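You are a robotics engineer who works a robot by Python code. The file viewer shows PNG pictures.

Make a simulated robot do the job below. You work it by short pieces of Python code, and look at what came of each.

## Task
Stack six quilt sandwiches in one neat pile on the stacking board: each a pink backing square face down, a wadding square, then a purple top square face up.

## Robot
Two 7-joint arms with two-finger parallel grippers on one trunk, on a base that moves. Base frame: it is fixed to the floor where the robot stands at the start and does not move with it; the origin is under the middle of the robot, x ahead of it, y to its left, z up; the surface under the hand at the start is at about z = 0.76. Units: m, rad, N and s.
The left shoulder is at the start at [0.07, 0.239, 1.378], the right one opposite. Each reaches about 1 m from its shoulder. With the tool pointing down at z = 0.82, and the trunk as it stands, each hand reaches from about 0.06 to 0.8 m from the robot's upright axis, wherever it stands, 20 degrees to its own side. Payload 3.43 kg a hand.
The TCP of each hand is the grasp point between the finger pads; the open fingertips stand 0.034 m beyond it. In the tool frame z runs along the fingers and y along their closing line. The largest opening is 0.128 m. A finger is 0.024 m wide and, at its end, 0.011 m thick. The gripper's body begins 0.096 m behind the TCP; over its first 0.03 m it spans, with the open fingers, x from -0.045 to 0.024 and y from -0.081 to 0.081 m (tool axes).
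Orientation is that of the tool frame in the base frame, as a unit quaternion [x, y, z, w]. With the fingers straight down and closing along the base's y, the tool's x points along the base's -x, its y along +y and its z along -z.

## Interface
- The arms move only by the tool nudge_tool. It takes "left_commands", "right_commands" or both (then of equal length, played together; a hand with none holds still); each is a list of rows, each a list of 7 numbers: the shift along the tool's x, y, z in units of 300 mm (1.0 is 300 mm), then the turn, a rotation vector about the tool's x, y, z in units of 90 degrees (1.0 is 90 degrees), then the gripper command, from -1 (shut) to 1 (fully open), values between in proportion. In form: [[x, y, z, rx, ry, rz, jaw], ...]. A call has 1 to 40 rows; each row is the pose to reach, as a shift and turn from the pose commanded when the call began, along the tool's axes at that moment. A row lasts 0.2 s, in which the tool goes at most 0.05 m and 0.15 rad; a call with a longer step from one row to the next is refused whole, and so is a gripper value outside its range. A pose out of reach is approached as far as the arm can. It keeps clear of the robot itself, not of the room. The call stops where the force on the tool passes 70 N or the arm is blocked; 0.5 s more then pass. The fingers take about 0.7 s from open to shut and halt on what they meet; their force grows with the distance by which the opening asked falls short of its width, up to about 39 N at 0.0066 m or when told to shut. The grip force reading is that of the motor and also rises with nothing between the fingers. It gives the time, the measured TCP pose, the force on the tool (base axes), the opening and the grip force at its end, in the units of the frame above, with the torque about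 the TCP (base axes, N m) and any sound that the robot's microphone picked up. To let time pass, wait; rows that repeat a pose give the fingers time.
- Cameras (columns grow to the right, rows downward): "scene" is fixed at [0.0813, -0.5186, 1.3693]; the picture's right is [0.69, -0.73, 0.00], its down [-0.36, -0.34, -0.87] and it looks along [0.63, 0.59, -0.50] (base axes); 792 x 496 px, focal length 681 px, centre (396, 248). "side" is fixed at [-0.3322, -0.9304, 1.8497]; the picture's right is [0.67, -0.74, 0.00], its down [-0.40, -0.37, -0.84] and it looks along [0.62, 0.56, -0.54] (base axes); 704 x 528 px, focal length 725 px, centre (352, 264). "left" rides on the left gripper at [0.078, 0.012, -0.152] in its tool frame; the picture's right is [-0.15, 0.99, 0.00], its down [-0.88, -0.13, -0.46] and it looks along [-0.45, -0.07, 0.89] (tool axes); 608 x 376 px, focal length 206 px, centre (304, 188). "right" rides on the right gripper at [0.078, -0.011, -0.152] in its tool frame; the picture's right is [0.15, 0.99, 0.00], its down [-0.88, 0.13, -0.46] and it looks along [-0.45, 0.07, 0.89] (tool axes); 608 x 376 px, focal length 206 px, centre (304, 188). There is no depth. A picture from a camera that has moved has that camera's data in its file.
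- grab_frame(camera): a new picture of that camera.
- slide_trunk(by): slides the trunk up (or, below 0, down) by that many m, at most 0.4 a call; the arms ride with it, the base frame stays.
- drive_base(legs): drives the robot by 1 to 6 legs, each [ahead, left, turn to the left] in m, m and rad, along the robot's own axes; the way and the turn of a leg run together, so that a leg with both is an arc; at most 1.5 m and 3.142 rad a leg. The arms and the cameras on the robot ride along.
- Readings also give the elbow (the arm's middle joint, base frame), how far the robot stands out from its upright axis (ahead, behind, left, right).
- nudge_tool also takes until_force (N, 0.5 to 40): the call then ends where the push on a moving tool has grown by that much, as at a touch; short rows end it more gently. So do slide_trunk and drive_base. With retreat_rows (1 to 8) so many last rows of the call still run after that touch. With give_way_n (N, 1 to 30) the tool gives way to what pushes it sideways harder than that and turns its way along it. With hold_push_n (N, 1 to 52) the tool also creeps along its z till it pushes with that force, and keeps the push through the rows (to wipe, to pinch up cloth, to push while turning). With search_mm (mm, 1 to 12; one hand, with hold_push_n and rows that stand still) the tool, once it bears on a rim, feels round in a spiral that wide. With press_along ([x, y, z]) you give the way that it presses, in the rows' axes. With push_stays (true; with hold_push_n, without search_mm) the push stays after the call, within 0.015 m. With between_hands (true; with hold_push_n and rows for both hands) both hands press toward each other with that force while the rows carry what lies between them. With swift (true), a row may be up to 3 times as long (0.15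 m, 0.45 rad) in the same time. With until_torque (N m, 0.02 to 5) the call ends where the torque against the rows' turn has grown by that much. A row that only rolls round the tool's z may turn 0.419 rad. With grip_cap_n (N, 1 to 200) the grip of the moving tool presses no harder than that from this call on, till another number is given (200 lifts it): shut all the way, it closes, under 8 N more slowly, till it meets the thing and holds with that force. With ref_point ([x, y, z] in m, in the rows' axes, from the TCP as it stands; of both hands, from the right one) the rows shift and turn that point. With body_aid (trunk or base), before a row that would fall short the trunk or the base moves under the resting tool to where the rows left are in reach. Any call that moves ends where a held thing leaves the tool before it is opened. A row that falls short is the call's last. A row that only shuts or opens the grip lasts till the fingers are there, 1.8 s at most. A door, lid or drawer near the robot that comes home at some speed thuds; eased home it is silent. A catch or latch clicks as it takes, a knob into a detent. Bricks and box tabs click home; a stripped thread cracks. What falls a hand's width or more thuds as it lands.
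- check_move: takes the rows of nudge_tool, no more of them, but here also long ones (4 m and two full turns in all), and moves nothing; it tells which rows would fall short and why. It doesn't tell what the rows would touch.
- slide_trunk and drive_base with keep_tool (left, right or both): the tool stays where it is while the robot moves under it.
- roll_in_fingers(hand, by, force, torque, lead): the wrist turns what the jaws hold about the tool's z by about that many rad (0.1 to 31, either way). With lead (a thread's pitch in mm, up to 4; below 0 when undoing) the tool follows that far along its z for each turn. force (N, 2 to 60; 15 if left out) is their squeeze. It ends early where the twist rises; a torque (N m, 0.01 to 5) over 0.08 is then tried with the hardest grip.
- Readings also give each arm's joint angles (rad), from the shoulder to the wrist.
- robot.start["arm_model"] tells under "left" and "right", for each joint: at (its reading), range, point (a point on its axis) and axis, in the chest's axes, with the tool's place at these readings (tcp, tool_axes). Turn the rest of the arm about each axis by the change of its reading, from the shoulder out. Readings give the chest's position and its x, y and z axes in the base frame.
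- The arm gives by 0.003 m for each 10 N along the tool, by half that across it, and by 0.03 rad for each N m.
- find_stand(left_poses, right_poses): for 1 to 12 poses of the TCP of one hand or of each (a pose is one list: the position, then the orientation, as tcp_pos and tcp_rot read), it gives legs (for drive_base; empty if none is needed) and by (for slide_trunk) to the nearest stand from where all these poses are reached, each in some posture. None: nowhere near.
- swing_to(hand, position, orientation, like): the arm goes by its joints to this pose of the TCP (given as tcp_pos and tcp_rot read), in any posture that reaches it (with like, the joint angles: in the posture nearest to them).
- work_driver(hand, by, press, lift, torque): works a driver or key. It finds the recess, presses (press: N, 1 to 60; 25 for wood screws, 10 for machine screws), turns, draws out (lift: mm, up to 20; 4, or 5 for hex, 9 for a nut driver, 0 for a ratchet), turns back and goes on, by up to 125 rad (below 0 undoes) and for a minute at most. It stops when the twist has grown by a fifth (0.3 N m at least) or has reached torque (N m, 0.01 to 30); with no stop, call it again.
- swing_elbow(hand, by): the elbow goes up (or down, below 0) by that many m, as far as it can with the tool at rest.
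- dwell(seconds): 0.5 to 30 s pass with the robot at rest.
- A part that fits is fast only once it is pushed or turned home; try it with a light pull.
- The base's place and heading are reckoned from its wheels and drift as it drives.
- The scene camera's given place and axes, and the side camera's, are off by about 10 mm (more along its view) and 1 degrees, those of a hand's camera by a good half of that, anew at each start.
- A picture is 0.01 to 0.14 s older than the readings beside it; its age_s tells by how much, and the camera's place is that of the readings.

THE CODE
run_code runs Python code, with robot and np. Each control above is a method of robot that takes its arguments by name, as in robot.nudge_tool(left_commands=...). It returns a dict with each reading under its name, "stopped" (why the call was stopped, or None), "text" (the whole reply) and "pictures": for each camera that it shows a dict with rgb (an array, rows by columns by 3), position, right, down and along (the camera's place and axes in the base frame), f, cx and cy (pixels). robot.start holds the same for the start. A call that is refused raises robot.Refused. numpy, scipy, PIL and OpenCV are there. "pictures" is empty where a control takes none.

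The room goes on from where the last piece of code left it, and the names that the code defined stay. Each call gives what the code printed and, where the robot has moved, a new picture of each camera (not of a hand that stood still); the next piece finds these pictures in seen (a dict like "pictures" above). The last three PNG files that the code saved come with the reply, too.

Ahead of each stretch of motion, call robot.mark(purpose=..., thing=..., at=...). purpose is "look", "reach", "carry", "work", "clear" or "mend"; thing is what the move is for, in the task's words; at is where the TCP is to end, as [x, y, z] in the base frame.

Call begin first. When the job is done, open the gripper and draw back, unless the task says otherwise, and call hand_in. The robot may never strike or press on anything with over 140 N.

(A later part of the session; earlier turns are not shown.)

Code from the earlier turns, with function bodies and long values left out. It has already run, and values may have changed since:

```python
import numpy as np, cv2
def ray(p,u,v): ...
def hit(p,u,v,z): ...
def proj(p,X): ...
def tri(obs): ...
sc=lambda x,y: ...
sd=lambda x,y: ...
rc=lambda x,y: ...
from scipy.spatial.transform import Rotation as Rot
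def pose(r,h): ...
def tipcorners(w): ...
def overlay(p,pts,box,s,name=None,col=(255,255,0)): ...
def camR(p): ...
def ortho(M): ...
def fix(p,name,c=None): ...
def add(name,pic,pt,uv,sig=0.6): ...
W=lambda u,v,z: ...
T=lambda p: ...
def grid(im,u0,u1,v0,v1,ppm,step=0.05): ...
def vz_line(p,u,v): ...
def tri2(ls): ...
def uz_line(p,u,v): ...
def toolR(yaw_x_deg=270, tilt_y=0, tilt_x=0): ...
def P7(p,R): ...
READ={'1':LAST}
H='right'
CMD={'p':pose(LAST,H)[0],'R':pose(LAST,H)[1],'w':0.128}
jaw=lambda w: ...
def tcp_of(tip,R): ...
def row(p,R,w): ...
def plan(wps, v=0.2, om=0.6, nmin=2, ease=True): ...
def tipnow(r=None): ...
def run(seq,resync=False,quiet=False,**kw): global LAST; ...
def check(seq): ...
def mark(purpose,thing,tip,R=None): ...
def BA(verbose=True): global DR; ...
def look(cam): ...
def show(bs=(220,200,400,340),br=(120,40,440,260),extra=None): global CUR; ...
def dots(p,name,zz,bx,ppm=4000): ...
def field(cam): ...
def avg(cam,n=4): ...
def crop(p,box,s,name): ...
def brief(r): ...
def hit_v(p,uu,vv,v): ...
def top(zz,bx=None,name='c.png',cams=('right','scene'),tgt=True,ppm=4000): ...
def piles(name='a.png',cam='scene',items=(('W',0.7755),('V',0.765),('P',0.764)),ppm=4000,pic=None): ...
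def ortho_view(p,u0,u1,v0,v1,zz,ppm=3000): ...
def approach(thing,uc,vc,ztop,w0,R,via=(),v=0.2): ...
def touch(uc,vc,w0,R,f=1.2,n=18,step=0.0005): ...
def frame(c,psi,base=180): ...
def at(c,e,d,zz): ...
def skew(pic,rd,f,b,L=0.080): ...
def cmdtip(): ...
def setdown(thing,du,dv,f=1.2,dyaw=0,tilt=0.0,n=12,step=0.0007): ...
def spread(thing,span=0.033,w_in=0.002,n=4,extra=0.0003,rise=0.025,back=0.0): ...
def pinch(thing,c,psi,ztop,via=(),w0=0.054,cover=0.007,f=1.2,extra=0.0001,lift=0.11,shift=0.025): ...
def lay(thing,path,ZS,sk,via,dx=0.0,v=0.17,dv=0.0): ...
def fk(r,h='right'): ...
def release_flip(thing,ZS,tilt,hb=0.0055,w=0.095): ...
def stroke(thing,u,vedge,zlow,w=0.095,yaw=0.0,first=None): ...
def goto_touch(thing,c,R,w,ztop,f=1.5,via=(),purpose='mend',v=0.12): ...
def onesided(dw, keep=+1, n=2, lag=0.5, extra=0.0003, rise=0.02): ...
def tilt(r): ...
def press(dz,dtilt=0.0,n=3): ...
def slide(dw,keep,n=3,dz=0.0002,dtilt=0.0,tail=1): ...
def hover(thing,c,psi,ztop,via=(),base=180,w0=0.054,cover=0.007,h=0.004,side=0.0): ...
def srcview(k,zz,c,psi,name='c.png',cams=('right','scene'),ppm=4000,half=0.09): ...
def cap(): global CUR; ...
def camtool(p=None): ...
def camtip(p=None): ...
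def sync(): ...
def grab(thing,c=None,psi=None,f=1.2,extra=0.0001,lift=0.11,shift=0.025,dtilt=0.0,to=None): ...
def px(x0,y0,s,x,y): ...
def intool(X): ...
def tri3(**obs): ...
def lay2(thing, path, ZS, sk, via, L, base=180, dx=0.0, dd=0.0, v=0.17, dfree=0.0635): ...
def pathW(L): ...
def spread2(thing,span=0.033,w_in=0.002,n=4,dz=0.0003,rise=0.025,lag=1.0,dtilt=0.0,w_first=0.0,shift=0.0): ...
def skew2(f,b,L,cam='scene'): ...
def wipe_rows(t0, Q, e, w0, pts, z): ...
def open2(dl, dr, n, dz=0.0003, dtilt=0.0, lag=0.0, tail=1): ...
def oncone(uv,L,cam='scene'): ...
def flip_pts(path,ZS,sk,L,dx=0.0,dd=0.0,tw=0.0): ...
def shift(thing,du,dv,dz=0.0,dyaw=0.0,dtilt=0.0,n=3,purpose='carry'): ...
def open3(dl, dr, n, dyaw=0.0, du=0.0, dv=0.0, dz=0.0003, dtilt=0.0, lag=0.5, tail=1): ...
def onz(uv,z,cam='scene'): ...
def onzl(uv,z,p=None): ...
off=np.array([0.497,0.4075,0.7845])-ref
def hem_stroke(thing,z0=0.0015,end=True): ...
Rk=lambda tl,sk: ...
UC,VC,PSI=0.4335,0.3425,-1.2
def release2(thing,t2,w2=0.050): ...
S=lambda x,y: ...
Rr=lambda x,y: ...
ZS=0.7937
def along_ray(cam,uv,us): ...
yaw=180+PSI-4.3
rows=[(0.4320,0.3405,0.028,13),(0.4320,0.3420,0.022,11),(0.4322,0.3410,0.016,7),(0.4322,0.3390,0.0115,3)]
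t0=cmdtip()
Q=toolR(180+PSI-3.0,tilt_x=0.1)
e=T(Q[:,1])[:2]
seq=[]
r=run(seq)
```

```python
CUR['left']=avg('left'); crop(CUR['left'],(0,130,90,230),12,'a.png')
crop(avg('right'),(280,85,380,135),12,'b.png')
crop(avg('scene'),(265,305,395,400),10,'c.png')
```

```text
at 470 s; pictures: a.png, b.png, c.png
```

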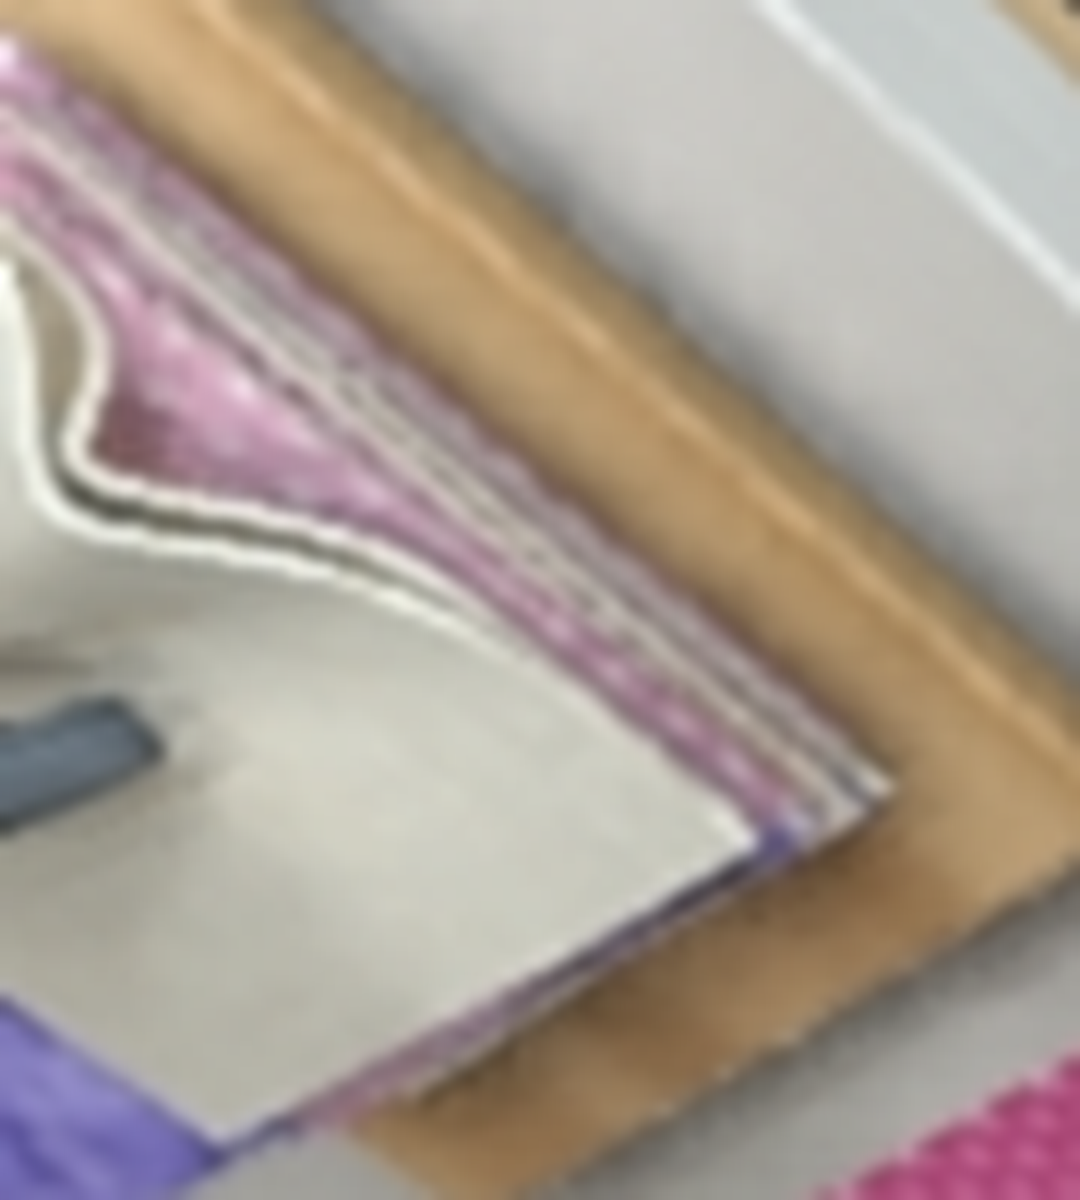

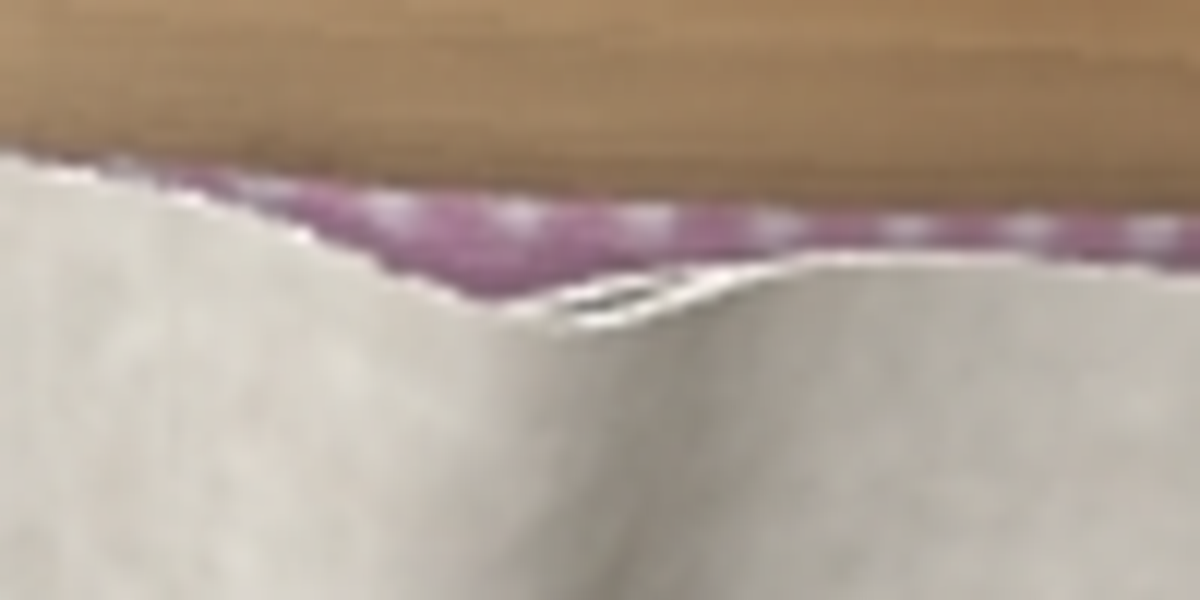

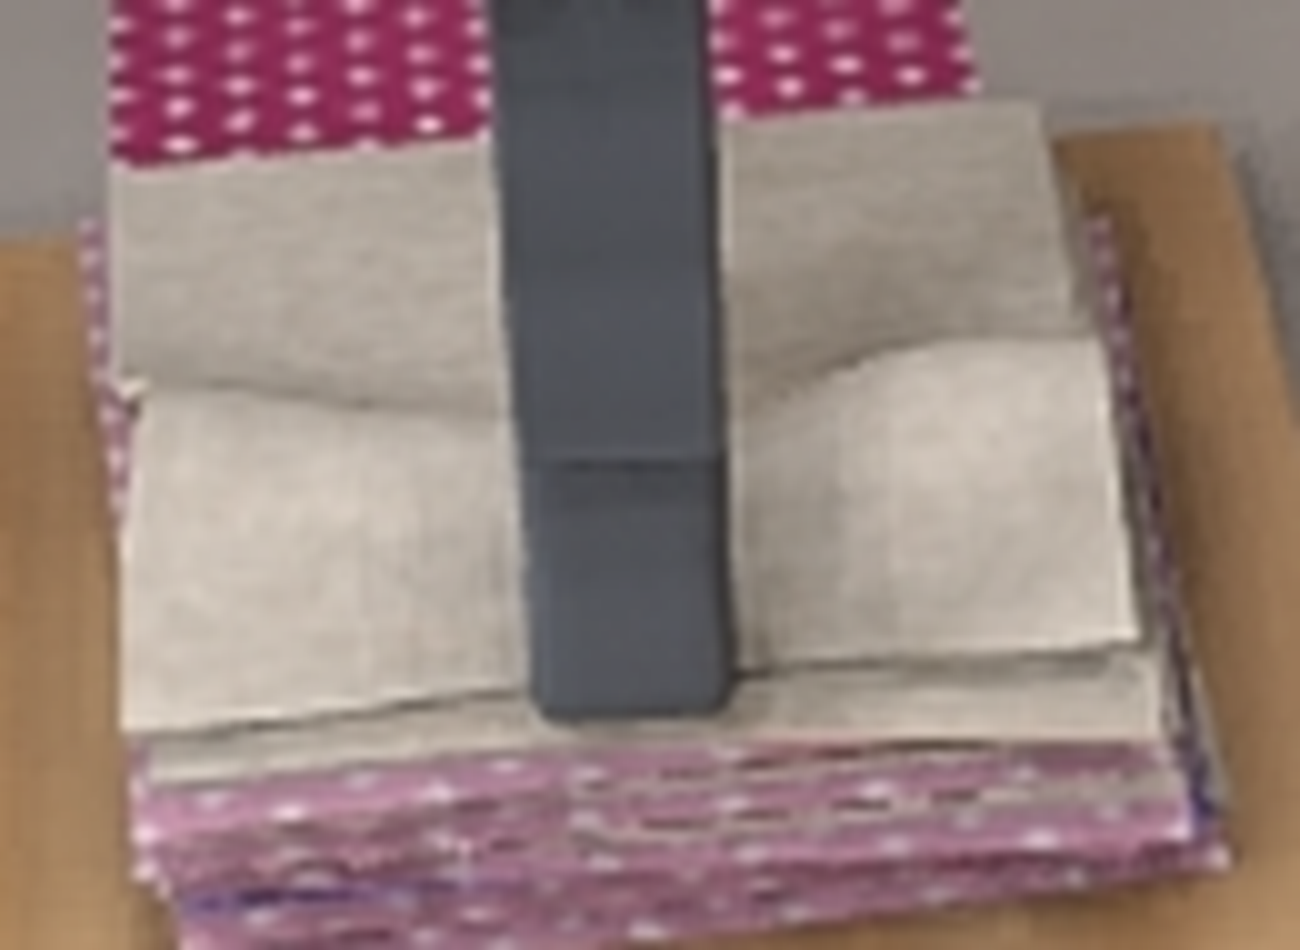

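```python
sync(); Q=toolR(180+PSI-2.0,tilt_x=0.2)
mark('mend','wadding square',(0.429,0.3255,0.800),Q)
seq=[(tcp_of((0.430,v,z),Q),Q,w) for v,z,w in ((0.3195,0.8035,0.054),(0.3235,0.8055,0.047),(0.3255,0.8050,0.040),(0.3255,0.8020,0.040))]
run(seq); t0=cmdtip()
r=run([(tcp_of(t0+[0,0,-0.0006*i],Q),Q,0.040) for i in range(1,9)],until_force=1.8); print(tilt(r),camtip().round(4))
show((240,280,420,420),(190,70,450,270))
```

```text
t 470.8 tip [0.4319 0.3264 0.803 ] F [ 0.92 -0.06 -0.1 ] w 0.0397 g 0.1 elb [0.67 0.13 1.22] chz 1.3722 stop  []
t 472.8 tip [0.4316 0.3274 0.7972] F [-0.96 -0.22  0.7 ] w 0.0397 g 0.1 elb [0.67 0.14 1.22] chz 1.3722 stop  []
(np.float64(-0.11), np.float64(-0.04)) [0.4315 0.3258 0.7972]
at 473 s; pictures: scene, right, side, a.png, b.png
```

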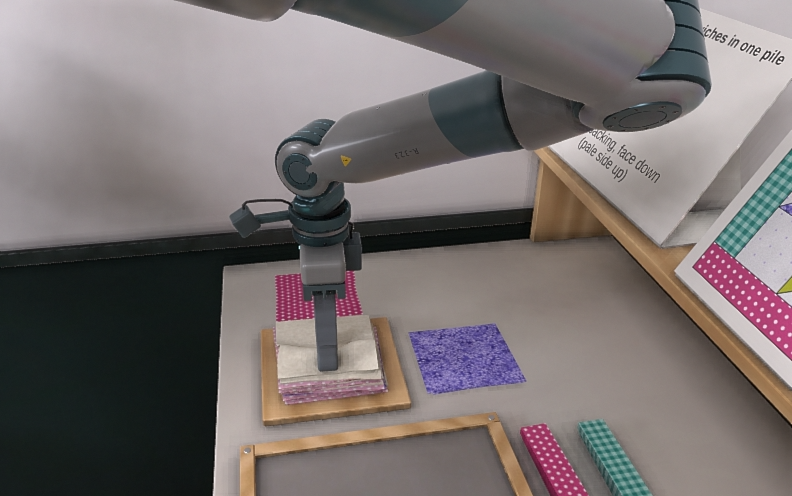

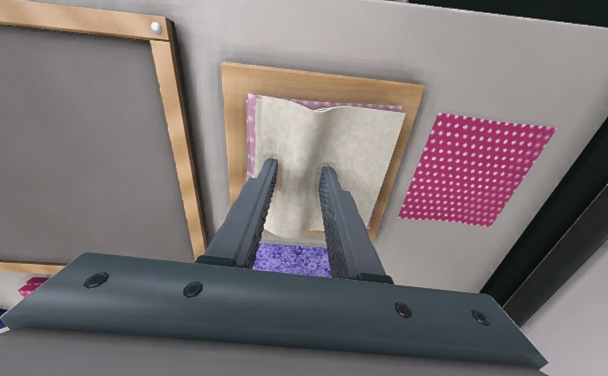

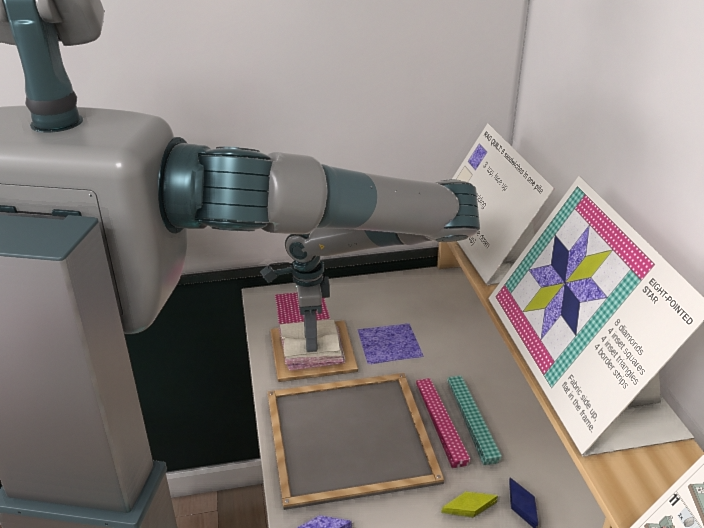

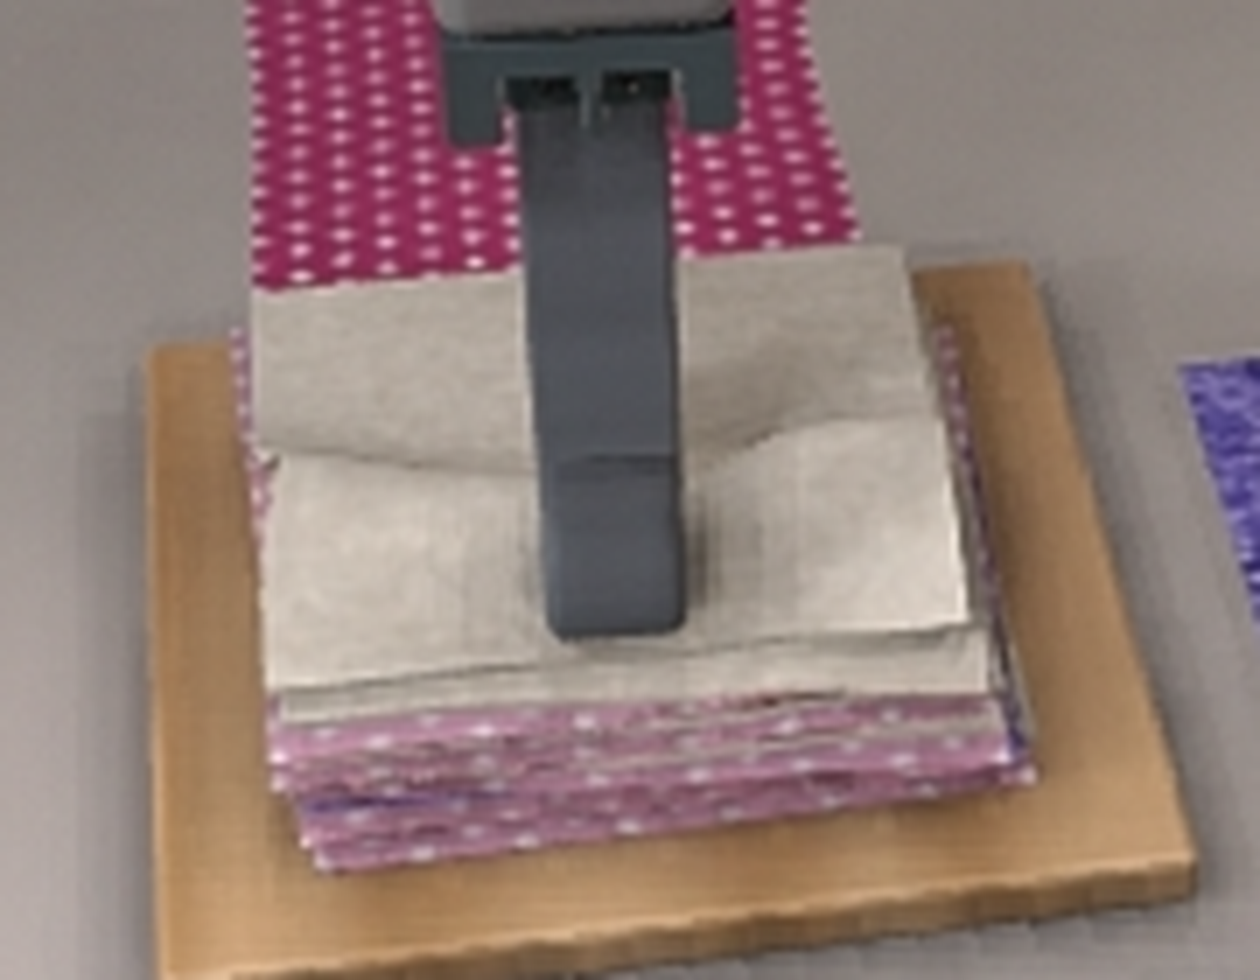

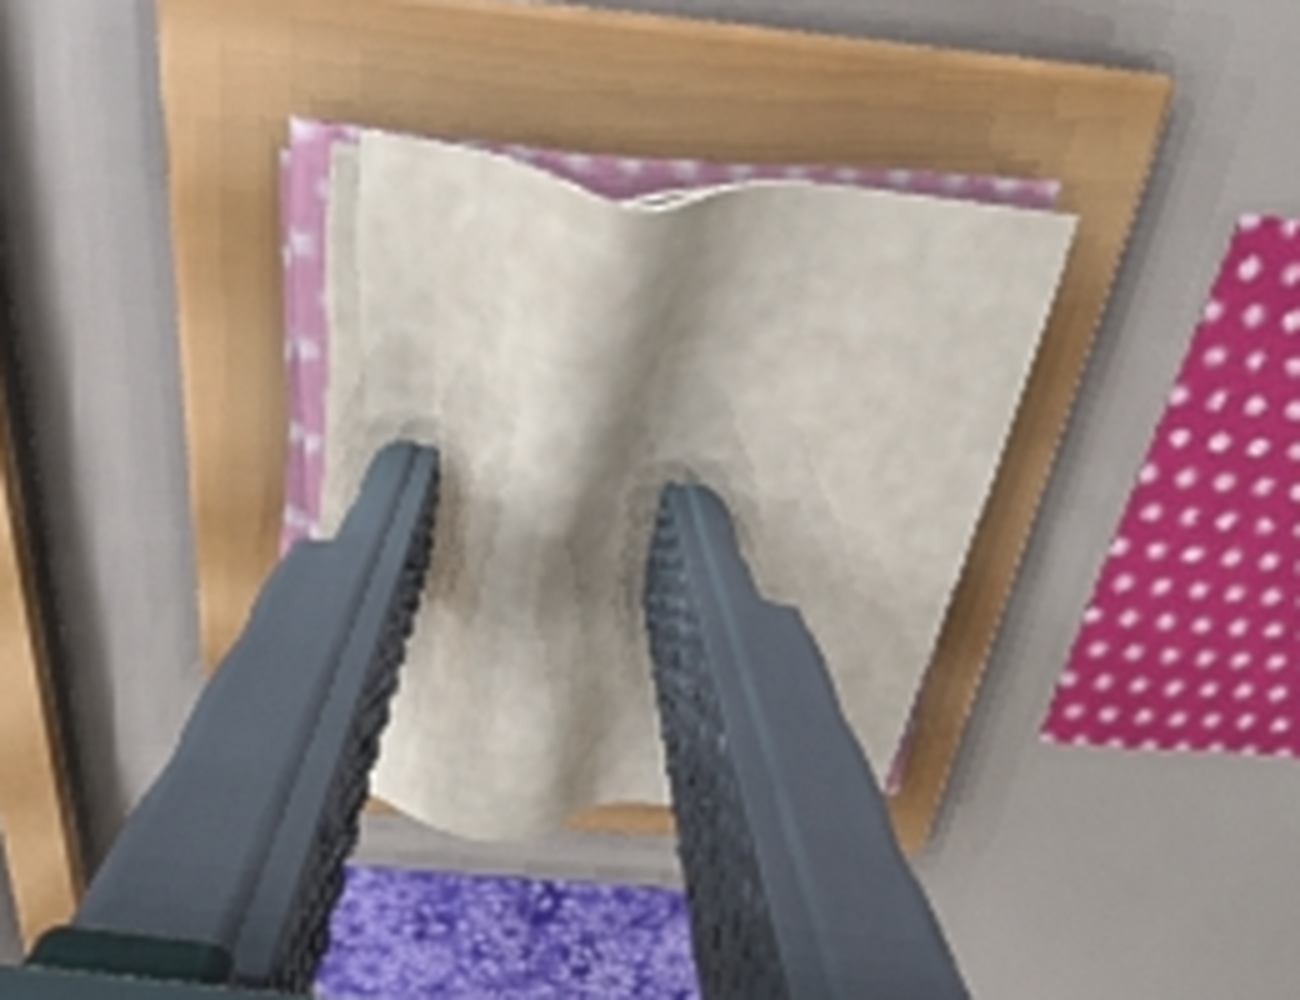

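```python
r=robot.dwell(seconds=1.0); print(r['right_force'],r['right_torque']); Rm=pose(r,H)[1]; print((Rm.T@np.array(r['right_torque'])).round(3))
print(READ['touch']['right_force'])
```

```text
[-0.3, -0.1, 0.9] [0.01, 0.02, -0.03]
[0.005 0.022 0.03 ]
[-0.4, 0.5, 0.2]
at 474 s; pictures: scene, side
```

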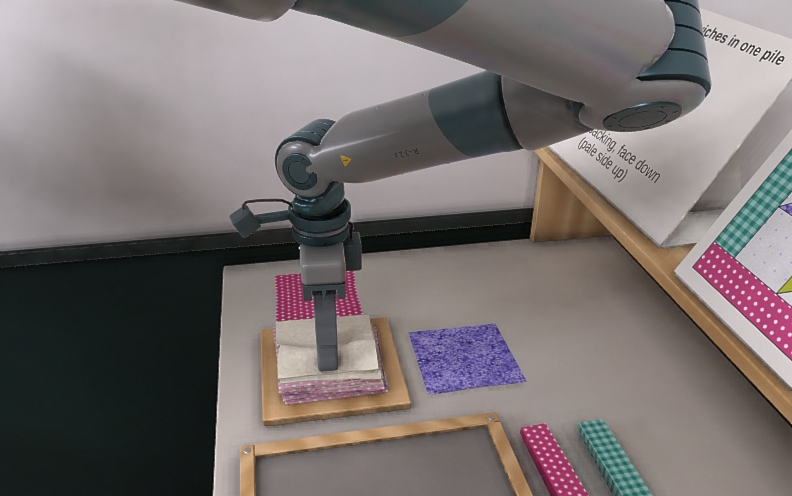

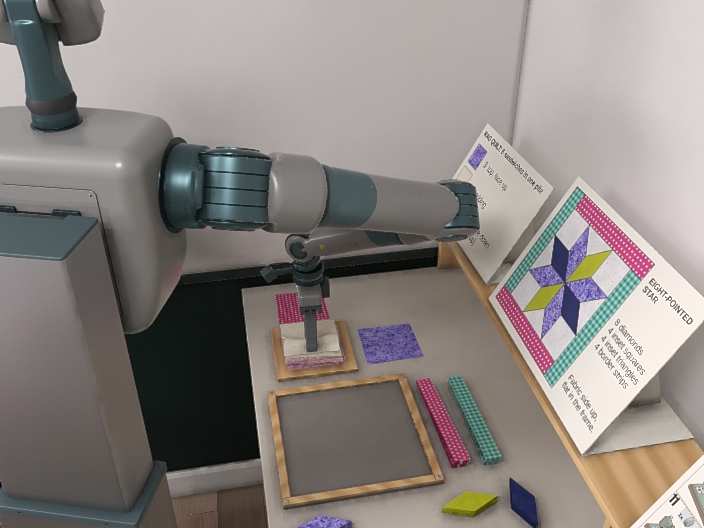

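```python
CMD['w']=0.040
r=run(open2(0.003,0.012,5,dz=0.0008,dtilt=0.15,lag=0.5)); print(tilt(r),camtip().round(4))
show((240,280,420,420),(190,70,450,270)); CUR['left']=avg('left'); crop(CUR['left'],(0,130,90,230),9,'c.png')
```

```text
t 475.1 tip [0.4311 0.3222 0.7968] F [0.68 0.76 2.4 ] w 0.0535 g 0.1 elb [0.67 0.13 1.22] chz 1.3722 stop  []
(np.float64(0.36), np.float64(0.01)) [0.4317 0.3226 0.7971]
at 475 s; pictures: scene, right, side, a.png, b.png, c.png
```

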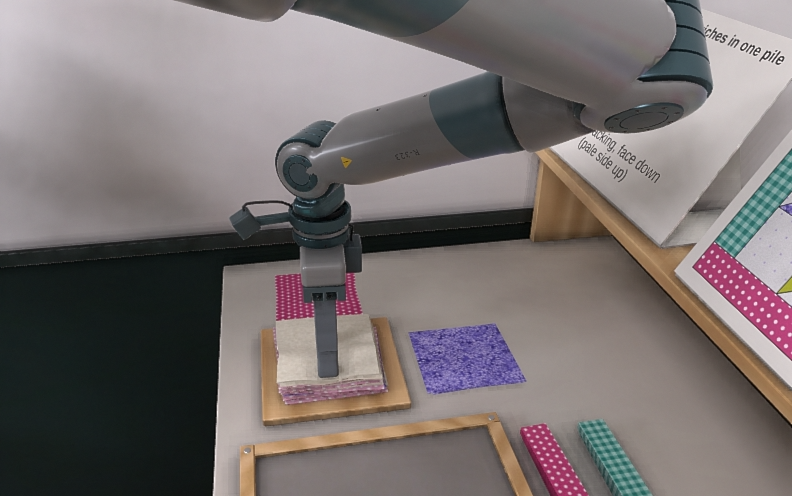

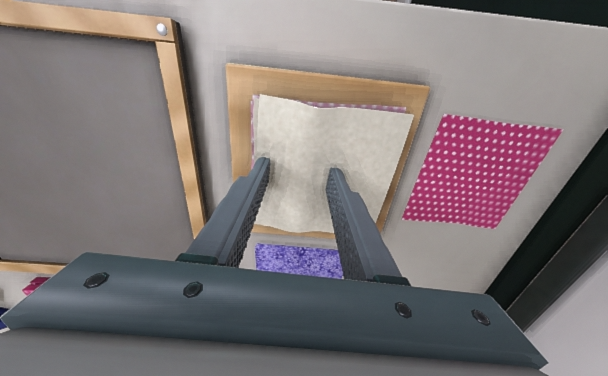

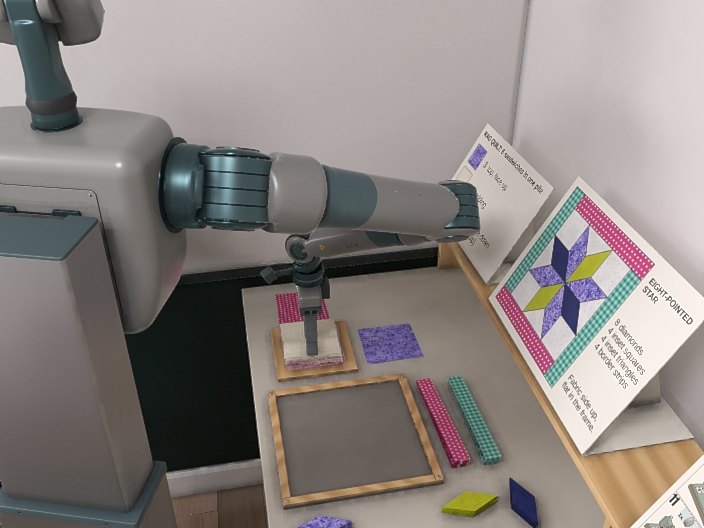

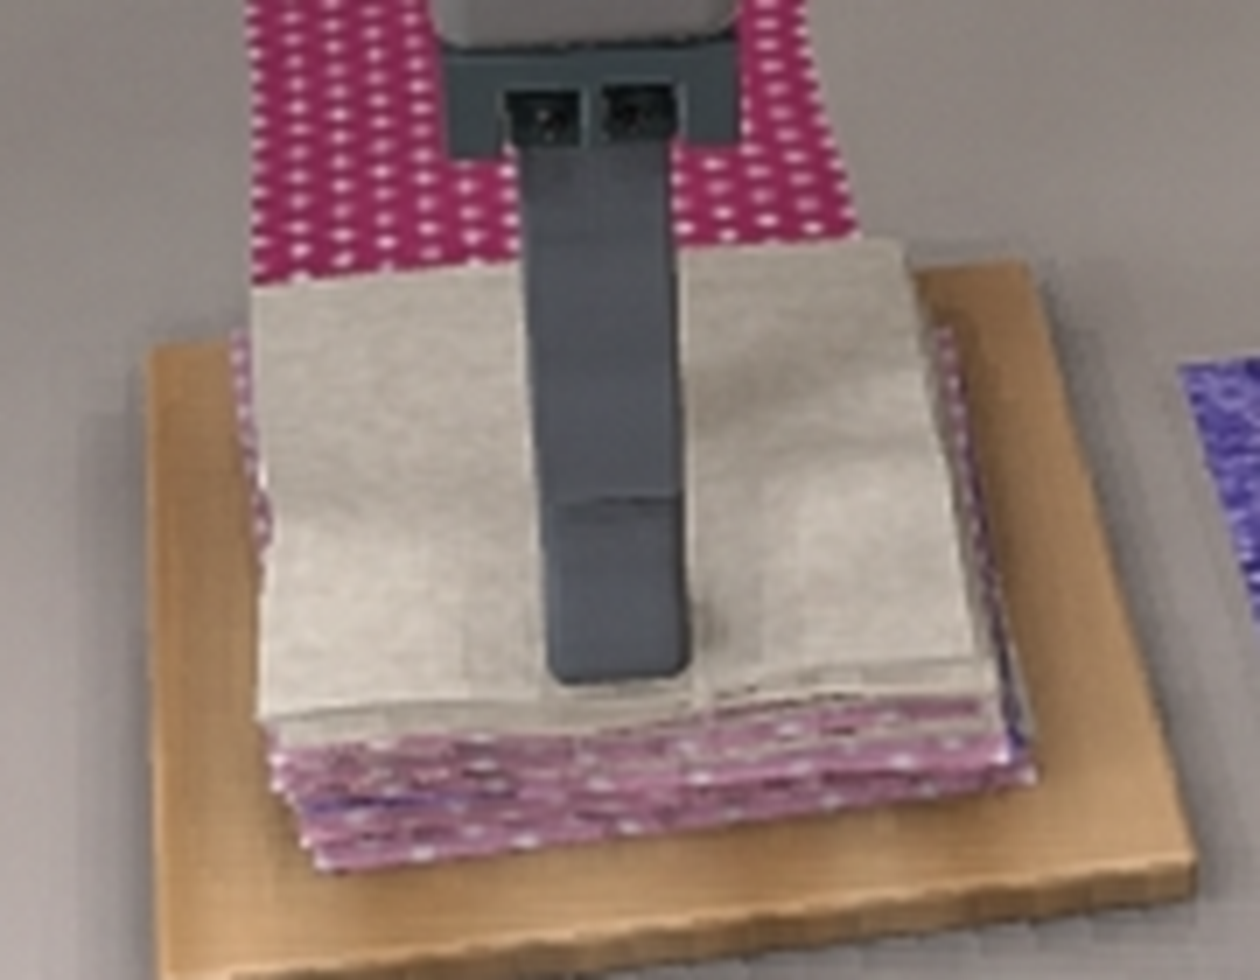

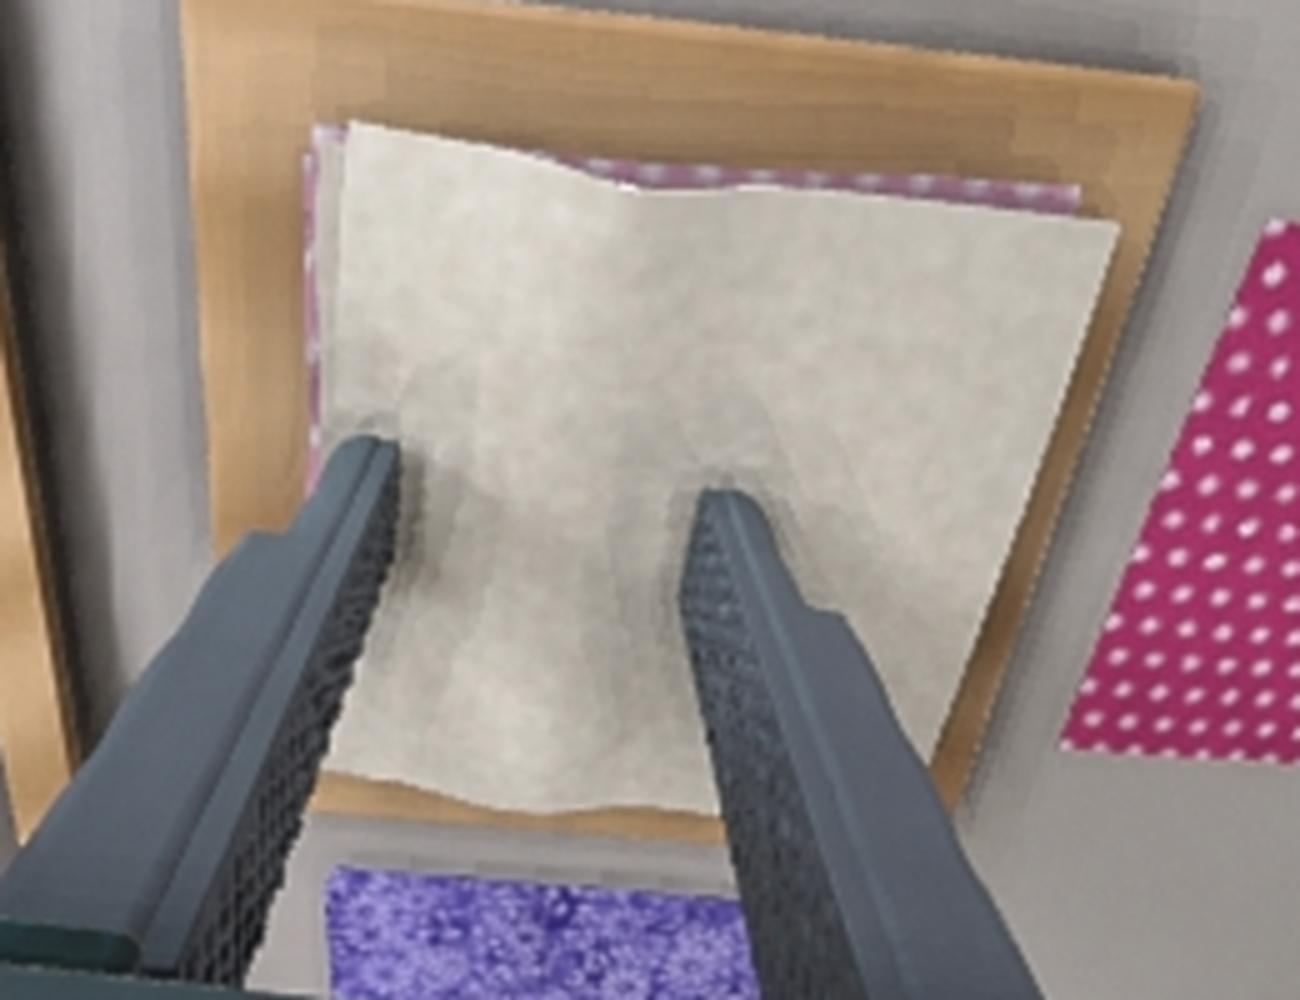

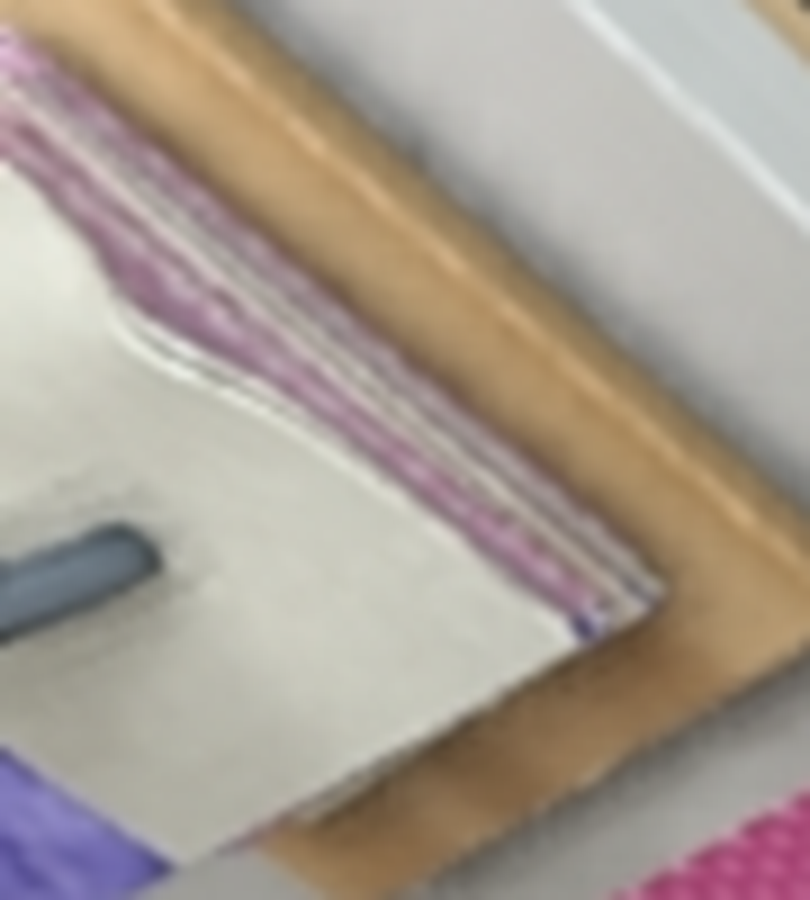

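```python
t0=cmdtip(); Q=CMD['R']@Rot.from_euler('x',-0.4,degrees=True).as_matrix()
mark('mend','wadding square',t0,Q)
p=tcp_of(t0+[0,0,0.0006],Q)
r=run([(p,Q,0.054),(p,Q,0.047),(p,Q,0.038)]); print(tilt(r),camtip().round(4))
show((240,280,420,420),(190,70,450,270)); CUR['left']=avg('left'); crop(CUR['left'],(0,130,90,230),9,'c.png')
```

```text
t 476.9 tip [0.4312 0.3219 0.7969] F [ 0.4 -0.2  2.3] w 0.0406 g 0.1 elb [0.67 0.13 1.22] chz 1.3722 stop  []
(np.float64(-0.0), np.float64(-0.0)) [0.4317 0.3206 0.798 ]
at 477 s; pictures: scene, right, side, a.png, b.png, c.png
```

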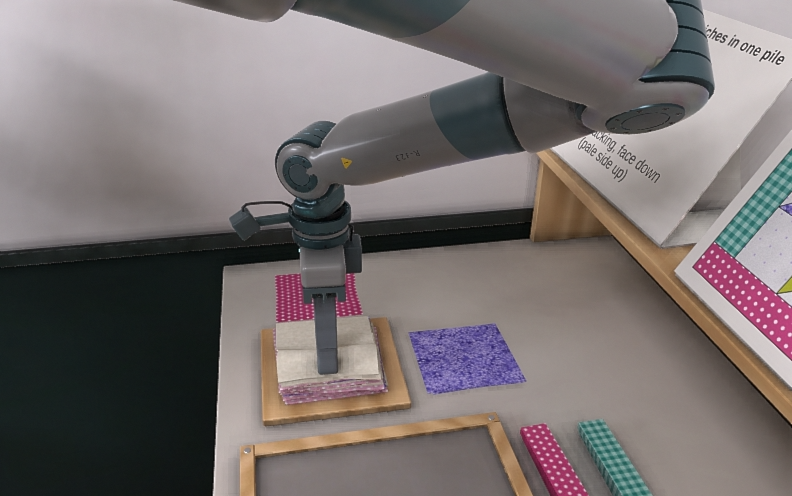

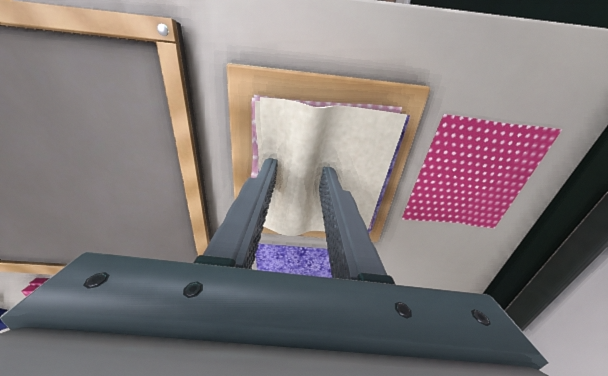

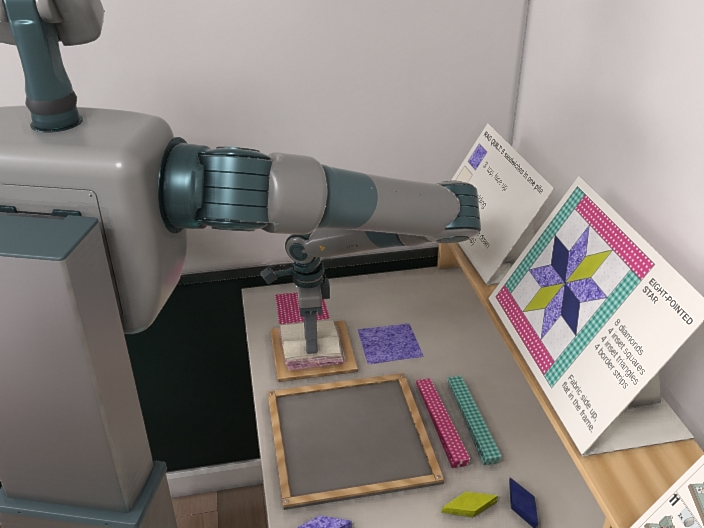

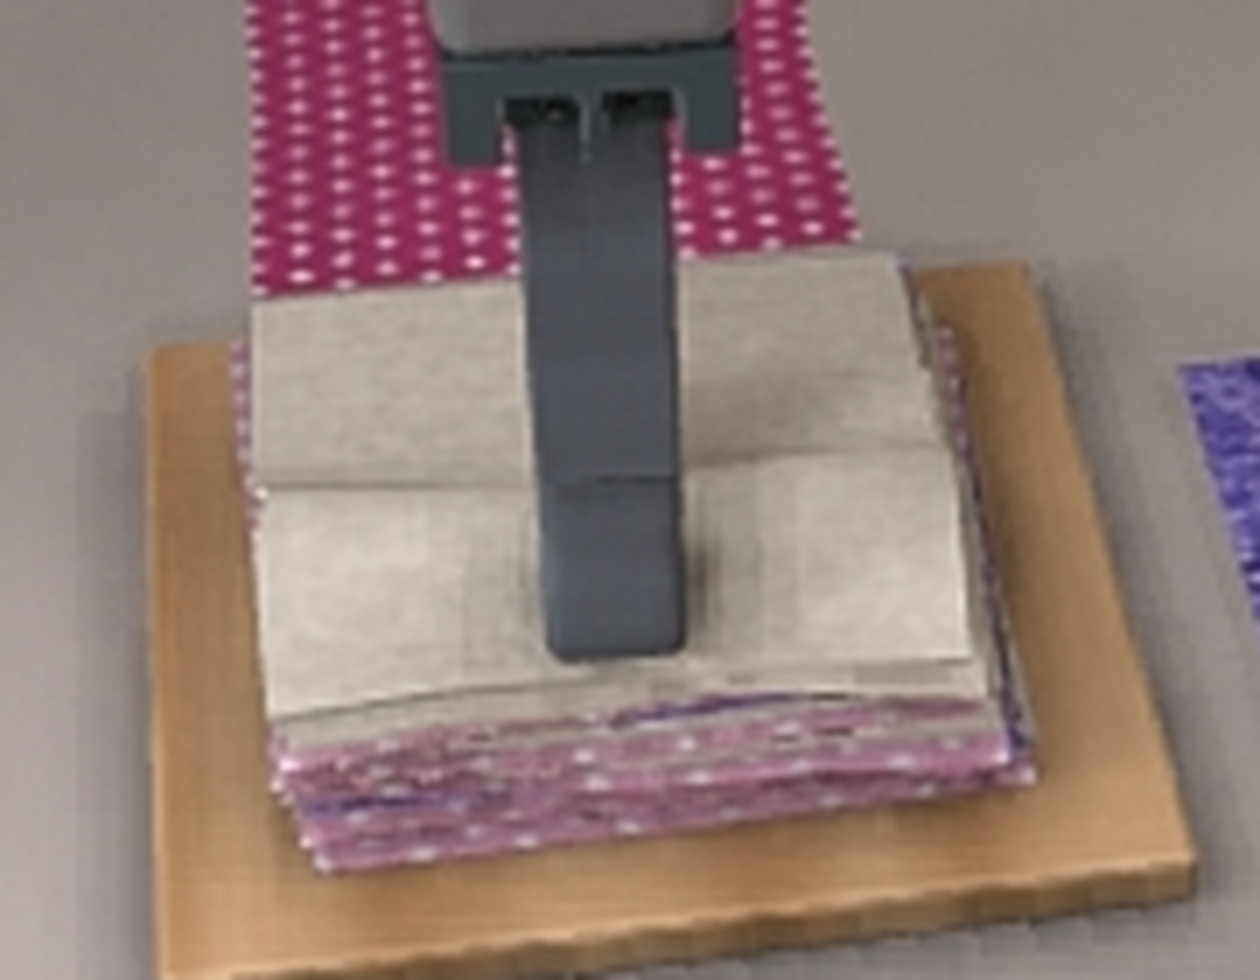

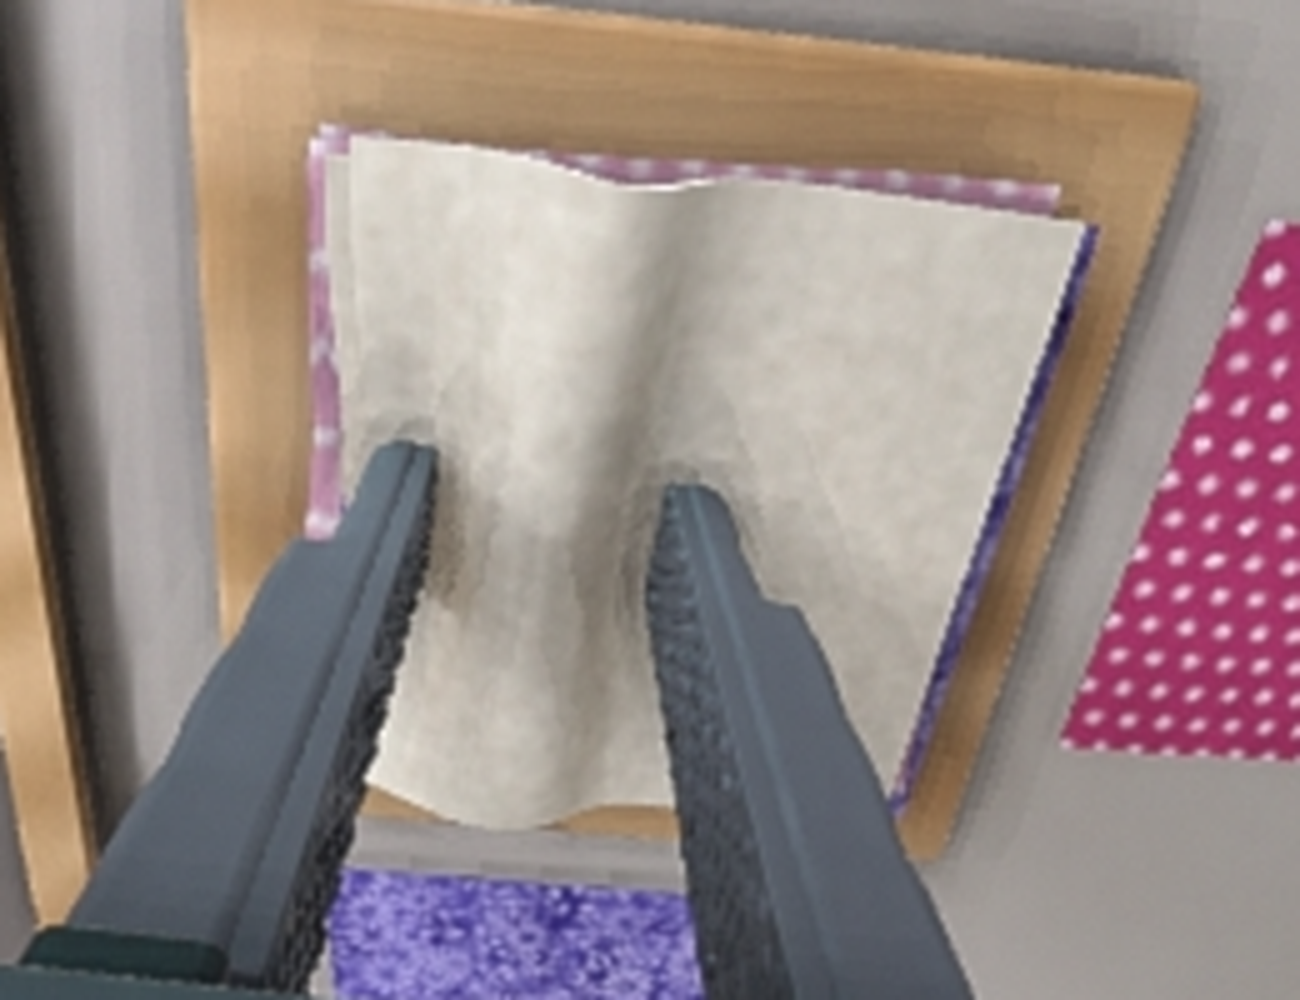

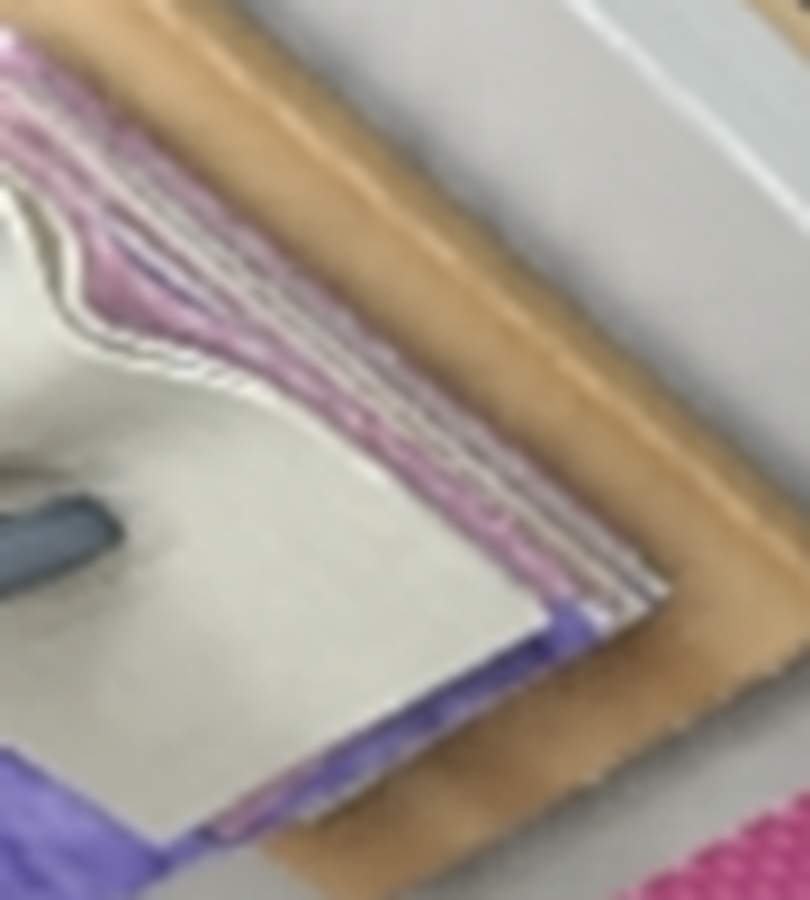

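```python
CMD['w']=0.040
t0=cmdtip(); Q=CMD['R']; p=tcp_of(t0+[0,0.0005,-0.0004],Q)
r=run([(p,Q,w) for w in (0.045,0.050,0.055,0.0585)]); print(tilt(r),camtip().round(4))
show((240,280,420,420),(190,70,450,270)); CUR['left']=avg('left'); crop(CUR['left'],(0,130,90,230),9,'c.png')
```

```text
t 478.2 tip [0.4308 0.3217 0.7971] F [ 1.2 -0.6  1. ] w 0.0586 g 0.0 elb [0.67 0.13 1.22] chz 1.3722 stop  []
(np.float64(-0.11), np.float64(-0.04)) [0.4304 0.3208 0.7974]
at 478 s; pictures: scene, right, side, a.png, b.png, c.png
```

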